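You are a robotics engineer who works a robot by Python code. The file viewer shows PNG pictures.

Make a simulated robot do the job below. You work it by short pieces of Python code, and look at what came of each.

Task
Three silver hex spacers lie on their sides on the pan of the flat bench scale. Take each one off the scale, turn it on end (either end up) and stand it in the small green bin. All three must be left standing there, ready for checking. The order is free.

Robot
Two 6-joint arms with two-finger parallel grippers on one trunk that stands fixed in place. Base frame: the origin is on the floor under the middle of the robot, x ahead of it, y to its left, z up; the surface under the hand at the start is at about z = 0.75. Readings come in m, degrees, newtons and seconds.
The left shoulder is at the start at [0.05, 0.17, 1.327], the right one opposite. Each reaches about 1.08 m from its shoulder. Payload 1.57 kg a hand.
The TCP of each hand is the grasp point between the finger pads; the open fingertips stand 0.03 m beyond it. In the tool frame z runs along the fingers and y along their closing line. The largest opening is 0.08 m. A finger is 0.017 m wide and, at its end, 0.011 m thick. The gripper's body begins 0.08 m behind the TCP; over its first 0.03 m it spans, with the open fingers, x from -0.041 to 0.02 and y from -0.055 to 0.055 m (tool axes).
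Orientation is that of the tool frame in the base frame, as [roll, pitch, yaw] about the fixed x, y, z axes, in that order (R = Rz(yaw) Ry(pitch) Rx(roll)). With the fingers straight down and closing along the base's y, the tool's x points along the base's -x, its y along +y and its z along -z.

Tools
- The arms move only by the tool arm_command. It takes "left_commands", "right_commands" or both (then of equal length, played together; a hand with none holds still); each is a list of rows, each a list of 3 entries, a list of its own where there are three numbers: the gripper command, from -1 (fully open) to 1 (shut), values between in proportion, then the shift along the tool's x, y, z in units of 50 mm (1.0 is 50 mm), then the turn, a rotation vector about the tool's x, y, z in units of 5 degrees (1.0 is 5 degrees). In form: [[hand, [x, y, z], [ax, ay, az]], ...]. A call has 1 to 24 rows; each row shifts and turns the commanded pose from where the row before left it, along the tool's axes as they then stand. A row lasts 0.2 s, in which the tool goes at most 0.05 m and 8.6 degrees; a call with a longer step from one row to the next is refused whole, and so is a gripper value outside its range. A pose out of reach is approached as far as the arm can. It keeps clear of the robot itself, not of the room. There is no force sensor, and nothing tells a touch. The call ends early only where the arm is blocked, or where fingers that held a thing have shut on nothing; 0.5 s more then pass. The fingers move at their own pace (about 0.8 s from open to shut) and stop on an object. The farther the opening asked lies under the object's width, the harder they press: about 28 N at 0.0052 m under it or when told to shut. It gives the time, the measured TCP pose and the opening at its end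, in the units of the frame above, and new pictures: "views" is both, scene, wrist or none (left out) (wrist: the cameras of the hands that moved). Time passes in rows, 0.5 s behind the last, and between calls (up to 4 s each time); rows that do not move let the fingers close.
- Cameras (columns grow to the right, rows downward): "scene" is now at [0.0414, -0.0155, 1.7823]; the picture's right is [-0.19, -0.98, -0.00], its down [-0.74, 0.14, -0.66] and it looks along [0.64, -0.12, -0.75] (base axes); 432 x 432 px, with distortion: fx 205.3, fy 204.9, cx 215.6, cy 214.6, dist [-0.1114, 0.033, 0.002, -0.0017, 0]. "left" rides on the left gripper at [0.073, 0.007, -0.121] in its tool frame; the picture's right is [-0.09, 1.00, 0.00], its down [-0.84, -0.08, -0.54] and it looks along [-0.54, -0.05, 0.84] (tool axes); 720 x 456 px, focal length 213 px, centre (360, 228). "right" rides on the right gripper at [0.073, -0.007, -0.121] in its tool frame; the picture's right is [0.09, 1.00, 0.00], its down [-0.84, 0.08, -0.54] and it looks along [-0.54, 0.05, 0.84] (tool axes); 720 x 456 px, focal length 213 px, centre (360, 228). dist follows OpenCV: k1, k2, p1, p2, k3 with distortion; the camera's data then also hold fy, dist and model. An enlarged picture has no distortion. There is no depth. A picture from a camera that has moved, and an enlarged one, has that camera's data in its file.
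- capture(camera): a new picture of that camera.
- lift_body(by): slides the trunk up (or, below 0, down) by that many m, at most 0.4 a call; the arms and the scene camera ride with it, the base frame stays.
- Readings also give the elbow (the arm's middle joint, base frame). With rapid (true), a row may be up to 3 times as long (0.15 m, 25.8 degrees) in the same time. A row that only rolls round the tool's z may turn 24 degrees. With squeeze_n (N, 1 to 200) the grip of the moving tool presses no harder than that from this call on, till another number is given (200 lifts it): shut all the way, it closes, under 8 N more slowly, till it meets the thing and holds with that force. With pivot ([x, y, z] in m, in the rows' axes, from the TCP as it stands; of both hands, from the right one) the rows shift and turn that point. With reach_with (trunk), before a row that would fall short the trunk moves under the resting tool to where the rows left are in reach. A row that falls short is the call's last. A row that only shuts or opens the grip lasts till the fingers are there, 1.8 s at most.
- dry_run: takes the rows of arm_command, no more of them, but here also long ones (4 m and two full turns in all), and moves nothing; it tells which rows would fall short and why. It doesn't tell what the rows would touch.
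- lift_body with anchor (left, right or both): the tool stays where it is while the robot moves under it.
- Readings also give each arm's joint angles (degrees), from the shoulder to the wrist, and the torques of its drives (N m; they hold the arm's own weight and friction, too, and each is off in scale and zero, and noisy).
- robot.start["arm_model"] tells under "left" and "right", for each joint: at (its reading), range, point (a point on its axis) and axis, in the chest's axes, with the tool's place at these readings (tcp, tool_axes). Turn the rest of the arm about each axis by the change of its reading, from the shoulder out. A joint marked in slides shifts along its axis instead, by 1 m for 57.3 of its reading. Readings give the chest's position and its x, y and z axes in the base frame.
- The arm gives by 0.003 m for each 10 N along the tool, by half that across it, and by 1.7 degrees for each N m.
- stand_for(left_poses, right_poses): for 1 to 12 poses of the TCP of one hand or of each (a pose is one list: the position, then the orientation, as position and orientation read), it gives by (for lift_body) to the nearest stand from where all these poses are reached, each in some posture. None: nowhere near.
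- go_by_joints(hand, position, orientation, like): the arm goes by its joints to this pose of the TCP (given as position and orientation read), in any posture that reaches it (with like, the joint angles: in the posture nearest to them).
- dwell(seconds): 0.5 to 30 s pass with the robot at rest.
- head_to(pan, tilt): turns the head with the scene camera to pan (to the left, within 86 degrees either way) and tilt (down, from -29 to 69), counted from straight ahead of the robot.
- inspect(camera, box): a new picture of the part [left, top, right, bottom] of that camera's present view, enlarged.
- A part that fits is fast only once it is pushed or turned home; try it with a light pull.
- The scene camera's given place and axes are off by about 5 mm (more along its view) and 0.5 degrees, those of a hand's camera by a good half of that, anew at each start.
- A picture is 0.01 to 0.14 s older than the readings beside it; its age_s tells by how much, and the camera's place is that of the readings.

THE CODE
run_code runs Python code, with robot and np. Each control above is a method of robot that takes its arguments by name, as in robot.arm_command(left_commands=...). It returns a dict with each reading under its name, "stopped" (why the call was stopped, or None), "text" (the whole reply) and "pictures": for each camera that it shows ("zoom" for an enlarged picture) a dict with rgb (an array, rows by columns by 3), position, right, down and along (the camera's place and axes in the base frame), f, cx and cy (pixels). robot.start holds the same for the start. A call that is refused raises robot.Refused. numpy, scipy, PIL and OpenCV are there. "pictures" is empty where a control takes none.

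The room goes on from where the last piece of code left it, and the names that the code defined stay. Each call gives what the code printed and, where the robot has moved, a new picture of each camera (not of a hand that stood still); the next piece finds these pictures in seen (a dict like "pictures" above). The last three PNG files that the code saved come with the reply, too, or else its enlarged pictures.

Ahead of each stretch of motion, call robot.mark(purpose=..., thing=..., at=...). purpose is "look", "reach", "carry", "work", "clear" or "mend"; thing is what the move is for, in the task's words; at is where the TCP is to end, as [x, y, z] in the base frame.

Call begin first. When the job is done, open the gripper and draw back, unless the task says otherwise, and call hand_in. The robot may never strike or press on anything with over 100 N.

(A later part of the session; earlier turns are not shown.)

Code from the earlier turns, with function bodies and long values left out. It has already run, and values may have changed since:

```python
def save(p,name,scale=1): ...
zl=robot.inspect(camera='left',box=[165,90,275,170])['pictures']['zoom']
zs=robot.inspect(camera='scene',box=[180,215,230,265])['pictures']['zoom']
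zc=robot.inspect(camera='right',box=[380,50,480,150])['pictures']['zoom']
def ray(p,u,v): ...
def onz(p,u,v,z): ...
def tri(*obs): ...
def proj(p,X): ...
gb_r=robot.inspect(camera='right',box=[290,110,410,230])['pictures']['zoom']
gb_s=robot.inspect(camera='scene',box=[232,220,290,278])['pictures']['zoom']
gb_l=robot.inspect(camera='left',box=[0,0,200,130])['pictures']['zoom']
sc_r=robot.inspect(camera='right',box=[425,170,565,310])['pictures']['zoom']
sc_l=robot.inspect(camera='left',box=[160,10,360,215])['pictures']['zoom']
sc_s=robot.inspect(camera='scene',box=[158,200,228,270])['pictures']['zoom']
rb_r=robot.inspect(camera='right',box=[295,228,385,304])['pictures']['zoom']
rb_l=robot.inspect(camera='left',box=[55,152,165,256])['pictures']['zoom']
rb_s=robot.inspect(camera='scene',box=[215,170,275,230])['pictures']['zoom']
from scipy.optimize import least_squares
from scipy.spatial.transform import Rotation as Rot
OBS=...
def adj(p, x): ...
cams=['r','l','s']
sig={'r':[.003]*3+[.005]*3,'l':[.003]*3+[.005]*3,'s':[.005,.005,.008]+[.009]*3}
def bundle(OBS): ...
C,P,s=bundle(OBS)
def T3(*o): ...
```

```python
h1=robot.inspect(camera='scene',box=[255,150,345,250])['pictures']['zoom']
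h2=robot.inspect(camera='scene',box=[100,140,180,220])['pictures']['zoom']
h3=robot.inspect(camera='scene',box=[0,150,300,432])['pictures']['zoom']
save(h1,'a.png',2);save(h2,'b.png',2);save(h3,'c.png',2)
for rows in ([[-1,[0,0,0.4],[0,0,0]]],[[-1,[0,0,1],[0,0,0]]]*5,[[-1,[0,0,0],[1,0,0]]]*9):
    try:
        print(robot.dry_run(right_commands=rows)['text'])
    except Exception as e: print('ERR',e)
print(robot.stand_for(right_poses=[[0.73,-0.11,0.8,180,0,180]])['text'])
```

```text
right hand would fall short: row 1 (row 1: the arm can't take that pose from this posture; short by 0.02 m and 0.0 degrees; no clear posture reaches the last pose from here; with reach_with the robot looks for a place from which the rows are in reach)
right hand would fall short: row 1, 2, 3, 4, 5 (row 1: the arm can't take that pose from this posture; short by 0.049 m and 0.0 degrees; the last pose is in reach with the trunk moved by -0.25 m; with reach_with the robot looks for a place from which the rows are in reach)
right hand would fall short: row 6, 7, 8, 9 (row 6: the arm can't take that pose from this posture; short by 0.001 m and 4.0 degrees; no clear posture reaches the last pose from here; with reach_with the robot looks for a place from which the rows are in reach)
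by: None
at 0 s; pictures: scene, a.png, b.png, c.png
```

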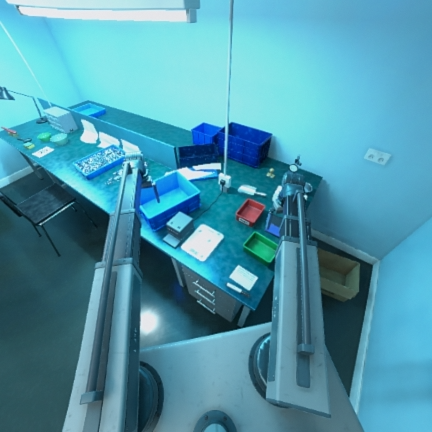

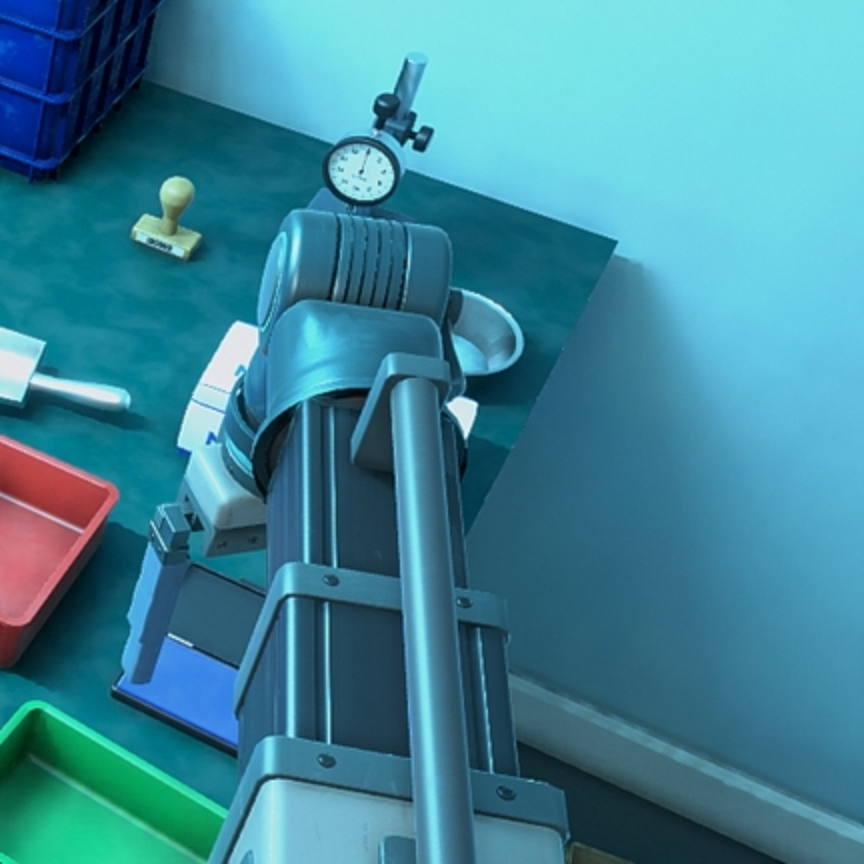

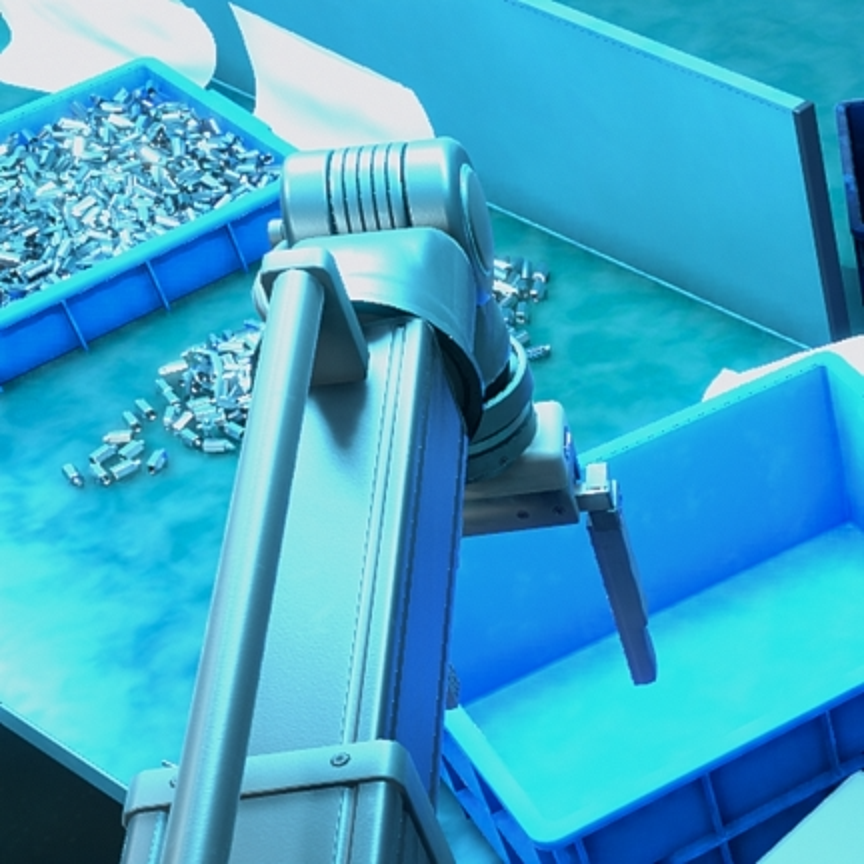

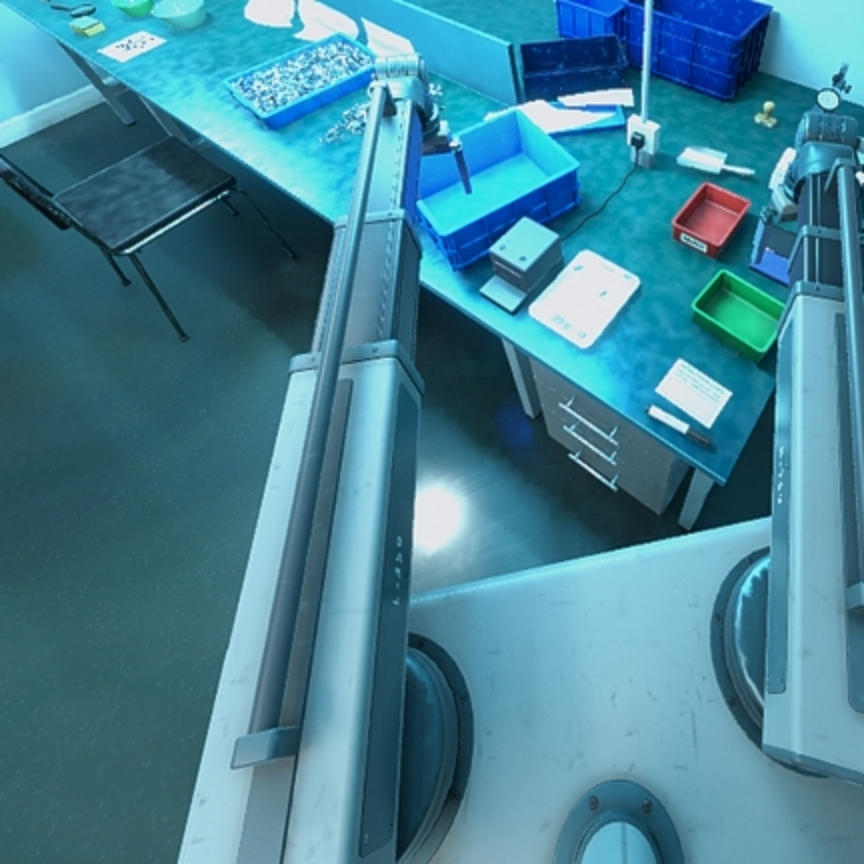

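```python
f1=robot.inspect(camera='right',box=[240,180,330,310])['pictures']['zoom']
f2=robot.inspect(camera='right',box=[395,190,485,320])['pictures']['zoom']
save(f1,'a.png',2);save(f2,'b.png',2)
zc_=0.7727
for n,ls,ss in [('mid',((393,219),(468,172)),((533,430),(477,458))),('corner',((186,381),(298,436)),((694,338),(637,322))),('prn',((803,555),(717,575)),((321,279),(380,266)))]:
    for c,p,s,e in (('l',zl,1.5,ls),('s',zs,2,ss)):
        a=onz(adj(p,C[c]),e[0][0]/s,e[0][1]/s,zc_);b=onz(adj(p,C[c]),e[1][0]/s,e[1][1]/s,zc_)
        print(n,c,a,b,np.linalg.norm(b-a).round(4),np.degrees(np.arctan2(*(b-a)[[1,0]])).round(1))
q=adj(sc_s,C['s'])
print('printer top',[onz(q,u/2,v/2,0.865) for u,v in [(107,293),(275,143),(438,230),(273,392)]])
print('scale',[onz(q,u/2,v/2,0.768) for u,v in [(283,583),(550,288),(815,432),(555,760)]])
q=adj(h3,C['s'])
print('table edge',[onz(q,u/2,v/2,0.749) for u,v in [(724,485),(420,285),(330,222),(100,65),(775,378)]])
print('plate edge',[onz(q,u/2,v/2,1.2) for u,v in [(415,598),(770,517)]])
print('chair',[onz(q,u/2,v/2,0.0) for u,v in [(185,338),(295,258)]])
print('blue bin',[onz(q,u/2,v/2,0.87) for u,v in [(450,240),(580,166),(515,107)]])
```

```text
mid l [ 0.736  -0.1167  0.7727] [ 0.7288 -0.0962  0.7727] 0.0217 109.4
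mid s [ 0.7354 -0.1179  0.7727] [ 0.7275 -0.097   0.7727] 0.0223 110.7
corner l [ 0.7633 -0.1797  0.7727] [ 0.7769 -0.1604  0.7727] 0.0237 54.8
corner s [ 0.7636 -0.1805  0.7727] [ 0.7741 -0.162   0.7727] 0.0213 60.2
prn l [ 0.8136 -0.0537  0.7727] [ 0.8163 -0.0761  0.7727] 0.0225 -83.1
prn s [ 0.8137 -0.0542  0.7727] [ 0.8156 -0.0758  0.7727] 0.0217 -85.0
printer top [array([0.8302, 0.1256, 0.865 ]), array([0.9121, 0.0409, 0.865 ]), array([ 0.8405, -0.0324,  0.865 ]), array([0.7574, 0.0526, 0.865 ])]
scale [array([0.7184, 0.0632, 0.768 ]), array([ 0.874, -0.087,  0.768]), array([ 0.7581, -0.2037,  0.768 ]), array([ 0.6023, -0.0504,  0.768 ])]
table edge [array([ 0.3006, -0.2569,  0.749 ]), array([0.8503, 0.3047, 0.749 ]), array([1.0966, 0.5445, 0.749 ]), array([2.0185, 1.4583, 0.749 ]), array([ 0.4781, -0.4234,  0.749 ])]
plate edge [array([0.1497, 0.1481, 1.2   ]), array([ 0.1534, -0.1875,  1.2   ])]
chair [array([1.3476, 1.3879, 0.    ]), array([ 1.6727,  1.0637, -0.    ])]
blue bin [array([0.8684, 0.2087, 0.87  ]), array([ 1.0562, -0.1069,  0.87  ]), array([1.3344, 0.0394, 0.87  ])]
at 0 s; pictures: a.png, b.png
```

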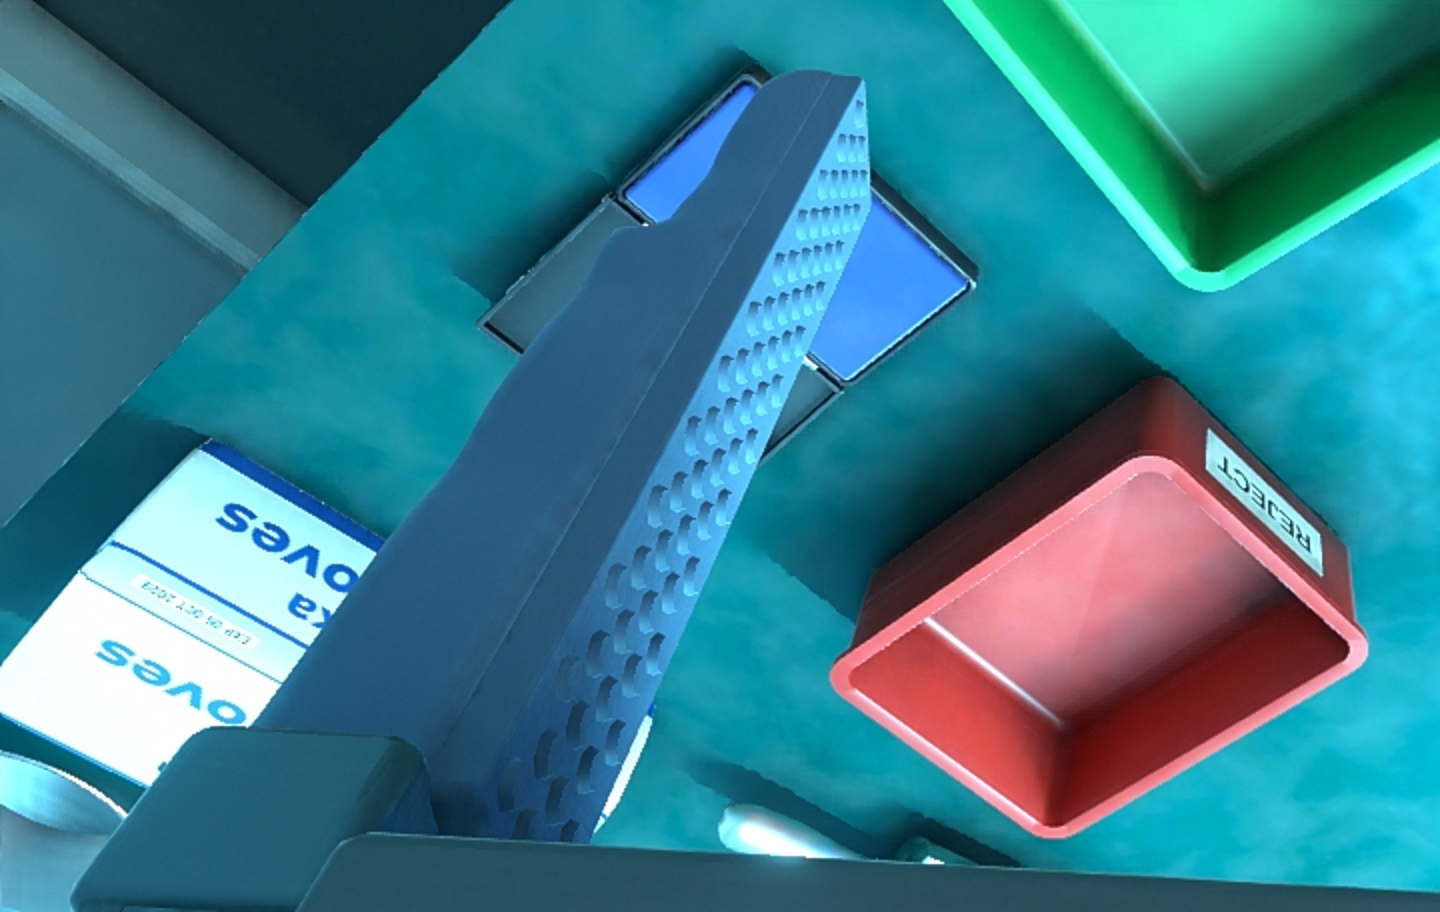

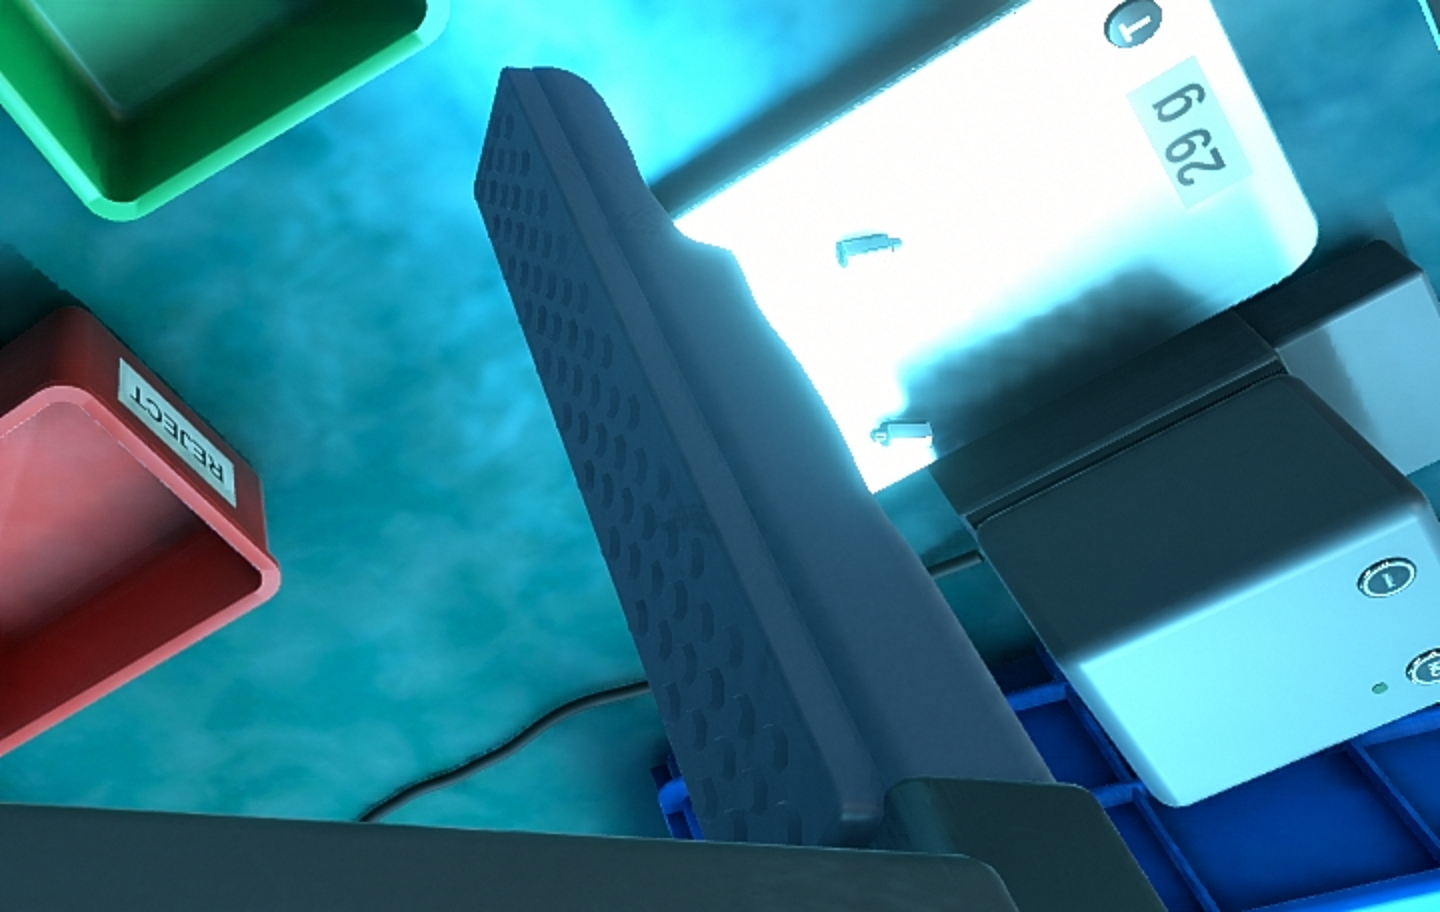

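```python
def RM(o): return Rot.from_euler('xyz',o,degrees=True).as_matrix()
st=robot.start
R0=RM(st['right_orientation']);p0=np.array(st['right_position'])
def totool(p,p0,R0):
    q=dict(p);q['position']=R0.T@(p['position']-p0)
    for k in('right','down','along'):q[k]=R0.T@p[k]
    return q
def onplane(p,u,v,ax,val):
    o,d=ray(p,u,v);return o+d*(val-o[ax])/d[ax]
for cc in (np.zeros(6),C['r']):
    q1=totool(adj(f1,cc),p0,R0);q2=totool(adj(f2,cc),p0,R0)
    print(q1['position'],q1['right'],q1['down'],q1['along'])
    print([onplane(q1,u/2,v/2,1,-0.04) for u,v in [(863,78),(871,198),(590,838),(600,580)]])
    print([onplane(q2,u/2,v/2,1,0.04) for u,v in [(504,68),(474,192),(704,838),(838,800)]])
print(robot.capture(camera='right')['text'])
q=totool(st['pictures']['left'],np.array(st['left_position']),RM(st['left_orientation']));print(q['position'],q['right'],q['down'],q['along'])
```

```text
[ 0.0729 -0.0068 -0.1206] [ 0.0925  0.9957 -0.0007] [-0.8374  0.0774 -0.5411] [-0.5388  0.0506  0.8409]
[array([ 0.0093, -0.04  ,  0.0217]), array([-0.0049, -0.04  ,  0.0227]), array([-0.0063, -0.04  , -0.0599]), array([ 0.0083, -0.04  , -0.0525])]
[array([0.0026, 0.04  , 0.0374]), array([-0.0141,  0.04  ,  0.0376]), array([-0.0142,  0.04  , -0.0537]), array([ 0.0028,  0.04  , -0.0635])]
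[ 0.0745 -0.0069 -0.1248] [ 0.0917  0.9958 -0.005 ] [-0.8369  0.0744 -0.5423] [-0.5396  0.0539  0.8402]
[array([ 0.01  , -0.04  ,  0.0195]), array([-0.0045, -0.04  ,  0.0205]), array([-0.0049, -0.04  , -0.0639]), array([ 0.0096, -0.04  , -0.0564])]
[array([0.0047, 0.04  , 0.0312]), array([-0.0118,  0.04  ,  0.0314]), array([-0.0125,  0.04  , -0.0583]), array([ 0.0043,  0.04  , -0.0681])]
taken
[ 0.0704  0.0073 -0.122 ] [-0.0895  0.996  -0.0021] [-0.8368 -0.0763 -0.5423] [-0.5403 -0.0469  0.8402]
at 0 s; pictures: none, as the robot has not moved
```

```python
for dz in (0.002,0.005,0.01,0.015,-0.005,-0.02,0.03):
    print(dz,robot.dry_run(right_commands=[[-1,[0,0,dz/0.05],[0,0,0]]])['text'])
L=0.22
def Rtool(psi,tilt):
    # psi: heading of tool +x ; tilt>0: fingers lean toward +x heading (camera on top)
    h=np.array([np.cos(np.radians(psi)),np.sin(np.radians(psi)),0]);t=np.radians(tilt);up=np.array([0,0,1.])
    z=-up*np.cos(t)+h*np.sin(t);x=h*np.cos(t)+up*np.sin(t)
    return np.stack([x,np.cross(z,x),z],1)
def gcmd(w): return float(np.clip(1-2*w/0.08,-1,1))
def rows_from(poses,grips):
    rows=[]
    for (p,R),(q,S),g in zip(poses[:-1],poses[1:],grips):
        rows.append([float(g),list(map(float,R.T@(q-p)/0.05)),list(map(float,np.degrees(Rot.from_matrix(R.T@S).as_rotvec())/5))])
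    return rows
def ease(n):
    if n<=2: return np.linspace(0,1,n+1)
    w=np.ones(n);w[0]=w[-1]=0.4
    if n>5:w[1]=w[-2]=0.8
    return np.r_[0,np.cumsum(w)/w.sum()]
def plan(p,R,xy,S,g0,g1,n=None,ds=0.04,da=7.5):
    # flat-wrist path: TCP xy straight, orientation slerp, wrist height constant
    wz=p[2]-L*R[2,2];rv=Rot.from_matrix(R.T@S).as_rotvec()
    for m in ([n] if n else range(1,25)):
        poses=[];ts=ease(m)
        for t in ts:
            Q=R@Rot.from_rotvec(rv*t).as_matrix()
            poses.append((np.r_[p[:2]+(np.array(xy[:2])-p[:2])*t,wz+L*Q[2,2]],Q))
        rows=rows_from(poses,g0+(g1-g0)*ts[1:])
        if max(np.linalg.norm(r[1]) for r in rows)*0.05<=ds and max(np.linalg.norm(r[2]) for r in rows)*5<=da:break
    return rows,poses
ZP=0.7677
def grasp_pose(bore,ang,a,sig,clr=0.001,Bd=0.0025,hw=0.0085):
    # bore: xy of the bore end, ang: heading to the stud; sig=-1 camera on top
    s=np.array([np.cos(np.radians(ang)),np.sin(np.radians(ang)),0])
    R=Rtool(ang+180,a) if sig<0 else Rtool(ang,-a)
    A=R@np.array([sig*hw,0,0.03]);B=R@np.array([-sig*hw,0,0.03])
    p=np.r_[np.array(bore[:2])+s[:2]*Bd-B[:2],ZP+clr-A[2]]
    return p,R
pg,Rg=grasp_pose([0.7356,-0.1177],110,50,-1)
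print(pg,Rot.from_matrix(Rg).as_euler('xyz',degrees=True),'wrist',pg-L*Rg[:,2])
rr,ps=plan(p0,R0,pg,Rg,-1,gcmd(0.032))
pl=np.array(st['left_position']);Rl=RM(st['left_orientation'])
rl,_=plan(pl,Rl,[0.47,0.23],Rl,-1,-1,n=len(rr))
print(len(rr),ps[-1][0])
print(robot.dry_run(right_commands=rr,left_commands=rl)['text'])
```

```text
0.002 every row is in reach
0.005 right hand would fall short: row 1 (row 1: the arm can't take that pose from this posture; short by 0.005 m and 0.0 degrees; no clear posture reaches the last pose from here; with reach_with the robot looks for a place from which the rows are in reach)
0.01 right hand would fall short: row 1 (row 1: the arm can't take that pose from this posture; short by 0.01 m and 0.0 degrees; no clear posture reaches the last pose from here; with reach_with the robot looks for a place from which the rows are in reach)
0.015 right hand would fall short: row 1 (row 1: the arm can't take that pose from this posture; short by 0.015 m and 0.0 degrees; no clear posture reaches the last pose from here; with reach_with the robot looks for a place from which the rows are in reach)
-0.005 right hand would fall short: row 1 (row 1: the arm can't take that pose from this posture; short by 0.005 m and 0.0 degrees; no clear posture reaches the last pose from here; with reach_with the robot looks for a place from which the rows are in reach)
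-0.02 right hand would fall short: row 1 (row 1: the arm can't take that pose from this posture; short by 0.02 m and 0.0 degrees; no clear posture reaches the last pose from here; with reach_with the robot looks for a place from which the rows are in reach)
0.03 right hand would fall short: row 1 (row 1: the arm can't take that pose from this posture; short by 0.03 m and 0.0 degrees; no clear posture reaches the last pose from here; with reach_with the robot looks for a place from which the rows are in reach)
[ 0.725  -0.0886  0.7945] [180. -50. -70.] wrist [0.6674 0.0697 0.9359]
18 [ 0.725  -0.0886  1.1846]
every row is in reach
at 0 s; pictures: scene
```

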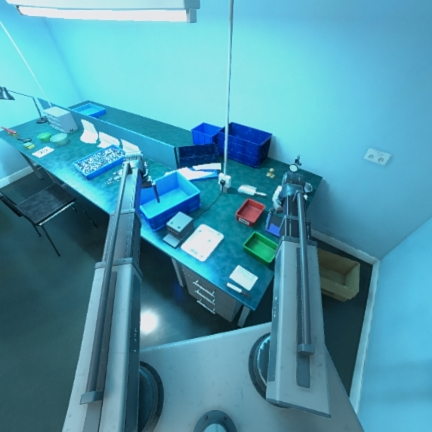

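```python
def show(r):
    print(r['stopped']);print(r['text'])
def pose(r,h='right'): return np.array(r[h+'_position']),RM(r[h+'_orientation'])
robot.mark(purpose='reach',thing='silver hex spacer (middle of the pan)',at=list(map(float,pg)))
r=robot.arm_command(right_commands=rr,left_commands=rl,views='both');show(r)
print('want',ps[-1][0])
for h in('right','left'):
    q=totool(r['pictures'][h],*pose(r,h));print(q['position'],q['right'],q['down'],q['along'])
```

```text
None
t: 4.8
left_position: [0.4693, 0.2313, 1.1056]
left_orientation: [180.0, -0.1, -180.0]
left_grip_width: 0.08
left_joint angles: [8.2, 0.0, 0.1, 1.2, 0.0, -90.1, -8.2]
left_joint torques: [-0.2, 0.09, -0.29, 0.07, 0.0, -0.02, 0.01]
left_elbow: [0.366, 0.215, 1.3249]
right_position: [0.7225, -0.0881, 1.1843]
right_orientation: [179.8, -50.1, -69.8]
right_grip_width: 0.0331
right_joint angles: [-21.4, 0.0, 7.0, 7.8, -50.1, -91.1, -89.2]
right_joint torques: [0.14, 0.13, 0.37, 0.44, -0.79, 0.01, 0.01]
right_elbow: [0.5697, 0.0332, 1.3291]
left joints allow a turn about the tool's z of: [160.0, -180.0]
right joints allow a turn about the tool's z of: [260.0, -80.0]
trunk travel left (down, up): [-0.832, 0.138]
chest position: [0.0018, 0.0004, 1.3253]
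chest axes: [[1.0, 0.0, -0.0011], [0.0, 1.0, -0.0004], [0.0011, 0.0004, 1.0]]
head pan, tilt: [-10.7, 48.9]
want [ 0.725  -0.0886  1.1846]
[ 0.0735 -0.0083 -0.1207] [ 0.0926  0.9957 -0.0005] [-0.836   0.0775 -0.5431] [-0.5408  0.0508  0.8395]
[ 0.0725  0.007  -0.1218] [-0.0925  0.9957  0.0002] [-0.8362 -0.0775 -0.543 ] [-0.5406 -0.0505  0.8398]
at 5 s; pictures: scene, right, left
```

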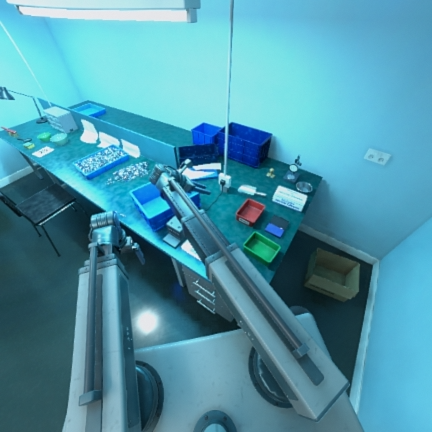

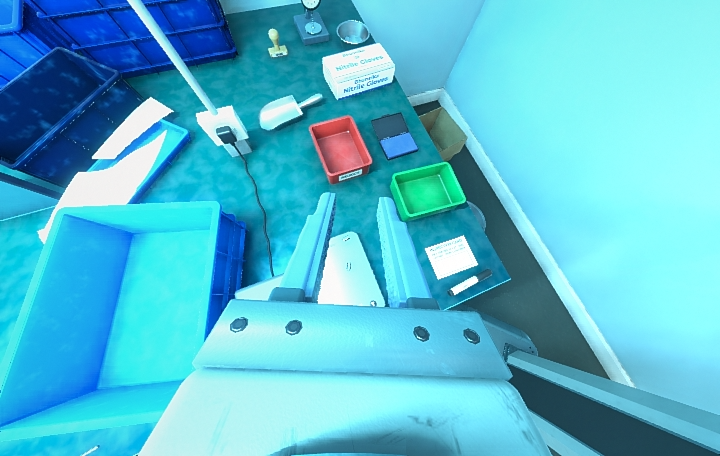

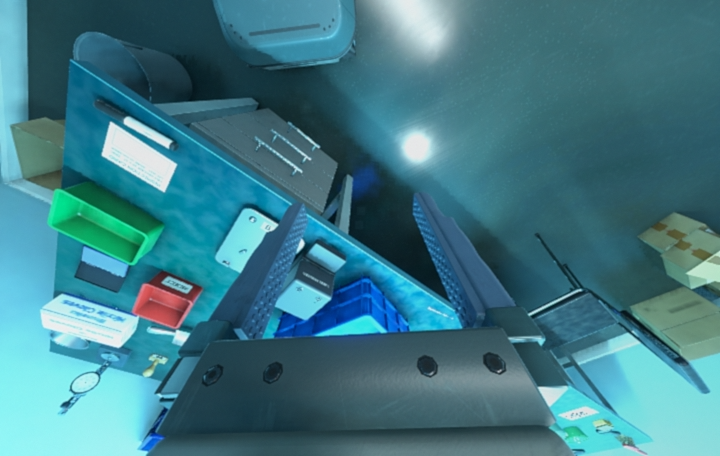

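```python
import cv2
from PIL import ImageDraw
ST={0:robot.start,1:r}
CN={'r':'right','l':'left','s':'scene'}
def zoom_at(c,X,full,half=38):
    p=adj(full,C[c]);uv=proj(p,X)
    if c=='s':
        k=full['dist'];x=(uv[0]-p['cx'])/p['f'];y=(uv[1]-p['cy'])/p['fy'];r2=x*x+y*y;f=1+k[0]*r2+k[1]*r2*r2
        uv=np.array([p['cx']+p['f']*x*f,p['cy']+p['fy']*y*f])
    H,W=full['rgb'].shape[:2]
    b=[int(max(0,uv[0]-half)),int(max(0,uv[1]-half)),int(min(W,uv[0]+half)),int(min(H,uv[1]+half))]
    return robot.inspect(camera=CN[c],box=b)['pictures']['zoom']
fr=r['pictures']['right']
s1a=zoom_at('r',[0.72,-0.08,0.768],fr,45)
s1b=robot.inspect(camera='right',box=[385,160,505,285])['pictures']['zoom']
s1c=robot.inspect(camera='right',box=[300,150,420,226])['pictures']['zoom']
save(s1a,'a.png',2);save(s1b,'b.png',2);save(s1c,'c.png',2)
```

```text
at 5 s; pictures: a.png, b.png, c.png
```

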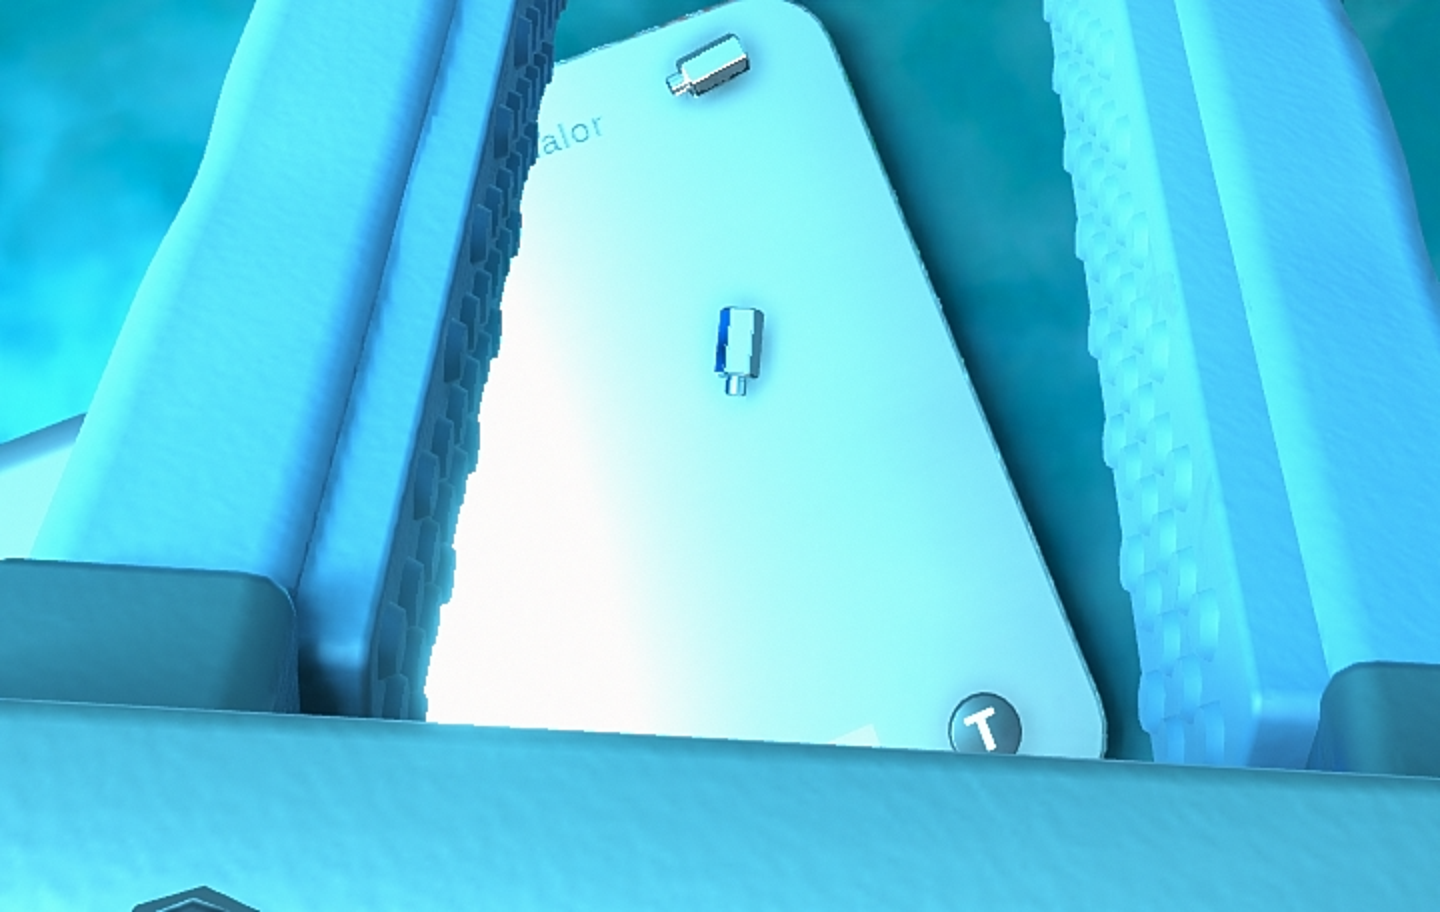

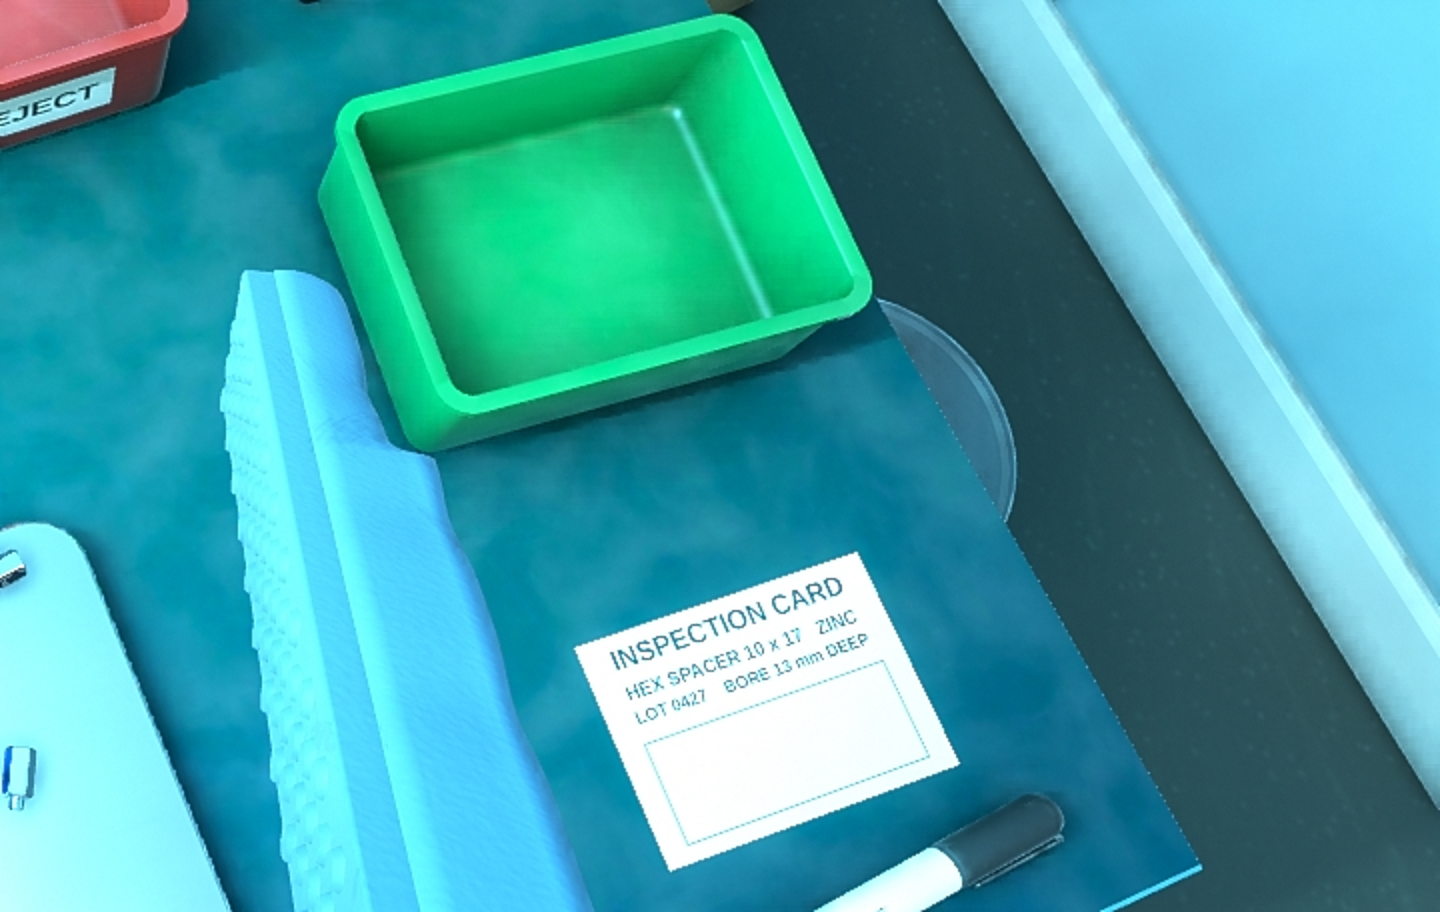

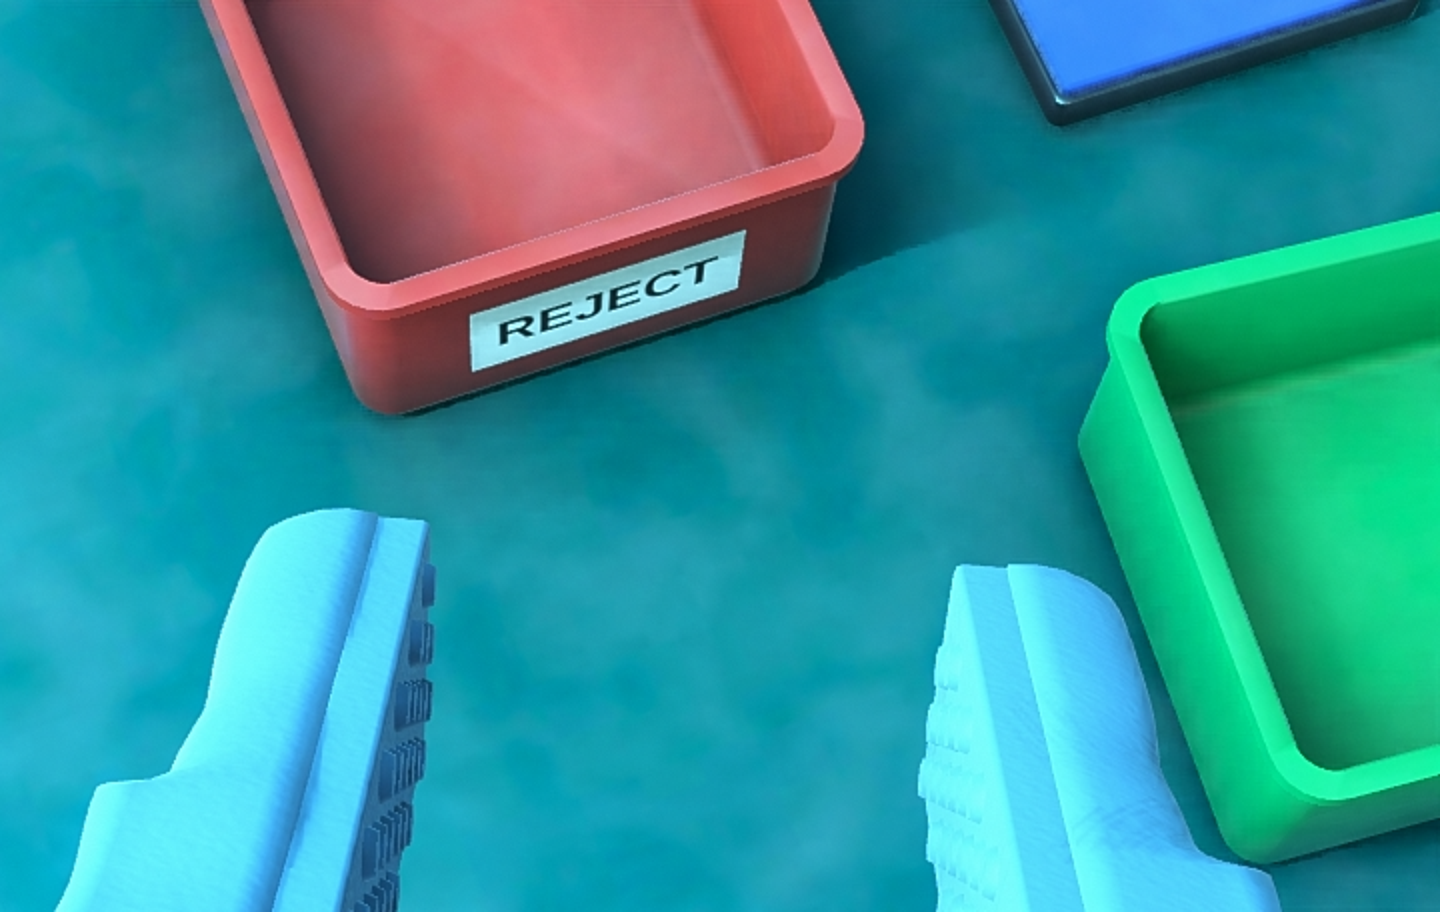

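```python
O2={n:[(0,)+o for o in v] for n,v in OBS.items()}
def add(n,*o): O2.setdefault(n,[]).append(o)
add('c3',0,'r',zc,772,477,1.5);add('c4',0,'r',zc,584,44,1.5)
for n,u,v in [('c1',857,551),('c2',574,647),('c3',670,871),('c4',960,765)]: add(n,1,'r',s1b,u,v,2)
for n,u,v in [('r1',738,288),('r2',746,230),('r3',470,314),('r4',473,372)]: add(n,1,'r',s1c,u,v,2)
add('T',1,'r',s1a,985,729,2);add('d2',1,'r',s1a,872,724,2)
add('mid',0,'l',zl,421,199,1.5);add('mid',0,'s',zs,511,441,2);add('mid',1,'r',s1a,739.5,343,2)
add('corner',0,'l',zl,228,402,1.5);add('corner',0,'s',zs,670,331,2);add('corner',1,'r',s1a,715,65,2)
add('prn',0,'l',zl,768,562,1.5);add('prn',0,'s',zs,345,274,2)
_B=np.array([[0.0925,0.9957,0],[-0.8365,0.0777,-0.5425],[-0.540,0.0502,0.840]]).T
U,_,Vt=np.linalg.svd(_B);_B=U@Vt
def intool(p):
    q=dict(p);q['position']=np.array([0.073,-0.007,-0.121]);q['right'],q['down'],q['along']=_B.T;return q
# finger obs: pic,u,v,scale,side,xsign,opening
FO=[(f1,863,78,2,-1,1,0.08),(f2,504,68,2,1,1,0.08),(f1,869,198,2,-1,-1,0.08),(f2,476,192,2,1,-1,0.08),(s1c,427,520,2,-1,1,0.0328),(s1c,958,565,2,1,1,0.0328)]
FE=[(f1,590,838,2,-1,-1,0.08),(f1,600,580,2,-1,1,0.08),(f2,704,838,2,1,-1,0.08),(f2,838,800,2,1,1,0.08),(s1a,372,620,2,-1,1,0.0328),(s1a,1250,670,2,1,1,0.0328)]
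LEVEL=[('d1','d2',0),('d2','d3',0),('d3','d4',0),('c1','c2',0),('c2','c3',0),('c3','c4',0),('r1','r4',0),('r2','r3',0),('mid','d1',0.005),('corner','d1',0.005),('prn','d1',0.005)]
def bundle2():
    names=list(O2);keys=sorted({(o[0],o[1]) for v in O2.values() for o in v})
    X0=[P[n] if n in P else tri(*[(p,u/s,v/s) for k,c,p,u,v,s in O2[n]])[0] for n in names]
    nk=len(keys)
    def unpack(x):
        return ({c:x[6*i:6*i+6] for i,c in enumerate(cams)},{k:x[21+6*i:27+6*i] for i,k in enumerate(keys)},x[18:21],dict(zip(names,x[21+6*nk:].reshape(-1,3))))
    def res(x):
        C,N,F,D=unpack(x);r=[]
        for c in cams:r+=list(C[c]/sig[c])
        for k in keys:r+=list(N[k]/([.001]*3+[.0022]*3))
        r+=[(F[0]-0.0006)/0.0004,F[1]/0.001,F[2]/0.0004]
        cache={}
        for n in names:
            for k,c,p,u,v,s in O2[n]:
                if id(p) not in cache: cache[id(p)]=adj(p,C[c]+N[(k,c)])
                r+=list((proj(cache[id(p)],D[n])-np.array([u,v])/s)/0.8)
        for a,b,d in LEVEL: r.append((D[a][2]-D[b][2]-d)/0.0003)
        for p,u,v,s,sd,xs,w in FO:
            r+=list((proj(adj(intool(p),C['r']),[xs*(0.0085+F[1]),sd*(w/2+F[0]),0.03+F[2]])-np.array([u,v])/s)/1.5)
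        for p,u,v,s,sd,xs,w in FE:
            q=adj(intool(p),C['r']);a=proj(q,[xs*(0.0085+F[1]),sd*(w/2+F[0]),0.03]);b=proj(q,[xs*(0.0085+F[1]),sd*(w/2+F[0]),-0.05])
            d=(b-a)/np.linalg.norm(b-a);e=np.array([u,v])/s-a;r.append((d[0]*e[1]-d[1]*e[0])/3)
        return np.array(r)
    s=least_squares(res,np.r_[np.zeros(21+6*nk),np.ravel(X0)],x_scale=0.001)
    return unpack(s.x)+(s,)
C,N,F,P,s=bundle2()
print(C,F,s.cost,len(s.fun),len(s.x));print(N);print(s.fun[-18:])
for n in P:print(n,P[n])
hc=robot.inspect(camera='scene',box=[145,150,220,215])['pictures']['zoom'];save(hc,'a.png',2)
hb=robot.inspect(camera='scene',box=[235,222,290,277])['pictures']['zoom'];save(hb,'b.png',2)
```

```text
{'r': array([ 0.0024, -0.0013, -0.0057, -0.0011,  0.001 ,  0.0022]), 'l': array([ 0.0002, -0.0044,  0.0031, -0.0002, -0.0014,  0.0009]), 's': array([ 0.0008, -0.0036,  0.0064,  0.0093, -0.0002, -0.0016])} [ 0.0011 -0.0005 -0.    ] 25.851373278900233 194 102
{(0, 'l'): array([ 0.    , -0.0005,  0.0003, -0.    , -0.0003,  0.0002]), (0, 'r'): array([-0.0001,  0.    , -0.    ,  0.0003,  0.0002,  0.0012]), (0, 's'): array([ 0.    , -0.0001,  0.0001,  0.0006, -0.    , -0.0001]), (1, 'r'): array([-0.0001, -0.    , -0.0005,  0.0001, -0.0013, -0.0002])}
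[ 0.036  -0.5214 -0.1074 -0.2895  0.1946  1.7964 -0.3695 -1.2807  0.6693
  0.3617  0.1342  0.1233 -0.6562 -1.0631  0.7305 -0.2504  0.291  -0.3074]
T [ 0.6359 -0.0484  0.7695]
d1 [ 0.6455 -0.022   0.7689]
d2 [ 0.6616 -0.0382  0.7688]
d3 [0.7043 0.0039 0.7686]
d4 [0.6876 0.0202 0.7686]
feed [0.7869 0.0545 0.8657]
on [0.8262 0.0943 0.8657]
led [0.8391 0.0815 0.8651]
r1 [ 0.8065 -0.3737  0.7646]
r2 [ 0.8066 -0.3737  0.7905]
r3 [ 0.8564 -0.3241  0.7905]
r4 [ 0.8561 -0.3239  0.7646]
c1 [ 0.4608 -0.3255  0.7506]
c2 [ 0.5537 -0.2413  0.7506]
c3 [ 0.4946 -0.176   0.7507]
c4 [ 0.4016 -0.2599  0.7507]
mid [ 0.729  -0.1092  0.7738]
corner [ 0.7644 -0.1726  0.7739]
prn [ 0.8104 -0.0633  0.7739]
at 5 s; pictures: a.png, b.png
```

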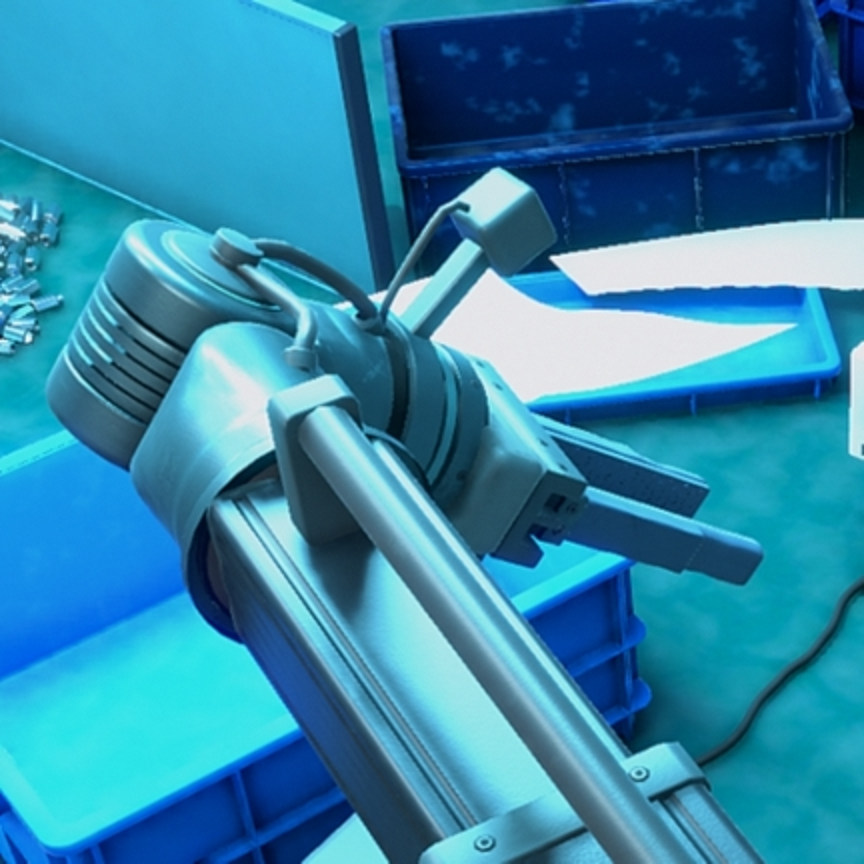

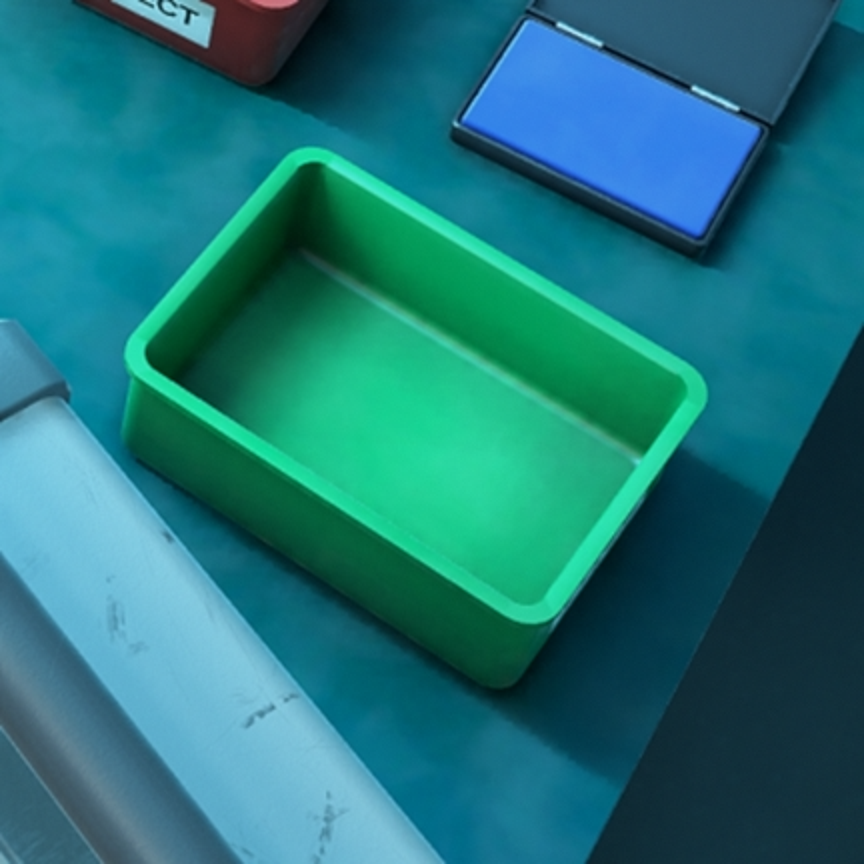

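```python
r=robot.lift_body(by=-0.36);show(r)
fr=robot.capture(camera='right')['pictures']['right'];fs=robot.capture(camera='scene')['pictures']['scene']
ST[2]=r
s2a=robot.inspect(camera='right',box=[300,180,420,256])['pictures']['zoom']
s2b=zoom_at('s',[0.72,-0.07,0.78],fs,36)
save(s2a,'a.png',2);save(s2b,'b.png',2)
```

```text
None
t: 9.3
left_position: [0.4688, 0.2334, 0.7464]
left_orientation: [180.0, -0.1, -180.0]
left_grip_width: 0.08
left_joint angles: [8.2, 0.0, 0.1, 1.2, 0.0, -90.1, -8.2]
left_joint torques: [-0.4, 0.0, 0.04, 0.17, -0.02, -0.03, 0.02]
left_elbow: [0.3684, 0.2168, 0.9694]
right_position: [0.7219, -0.0884, 0.8254]
right_orientation: [179.8, -50.0, -69.9]
right_grip_width: 0.0331
right_joint angles: [-21.4, 0.0, 7.0, 7.8, -50.0, -91.1, -89.2]
right_joint torques: [-0.32, 0.13, 0.21, 0.24, -0.71, -0.03, 0.02]
right_elbow: [0.5716, 0.035, 0.9673]
trunk travel left (down, up): [-0.472, 0.498]
chest position: [0.002, 0.0002, 0.9669]
chest axes: [[1.0, 0.0, -0.0011], [0.0, 1.0, -0.0004], [0.0011, 0.0004, 1.0]]
head pan, tilt: [-10.7, 48.9]
at 9 s; pictures: scene, right, left, a.png, b.png
```

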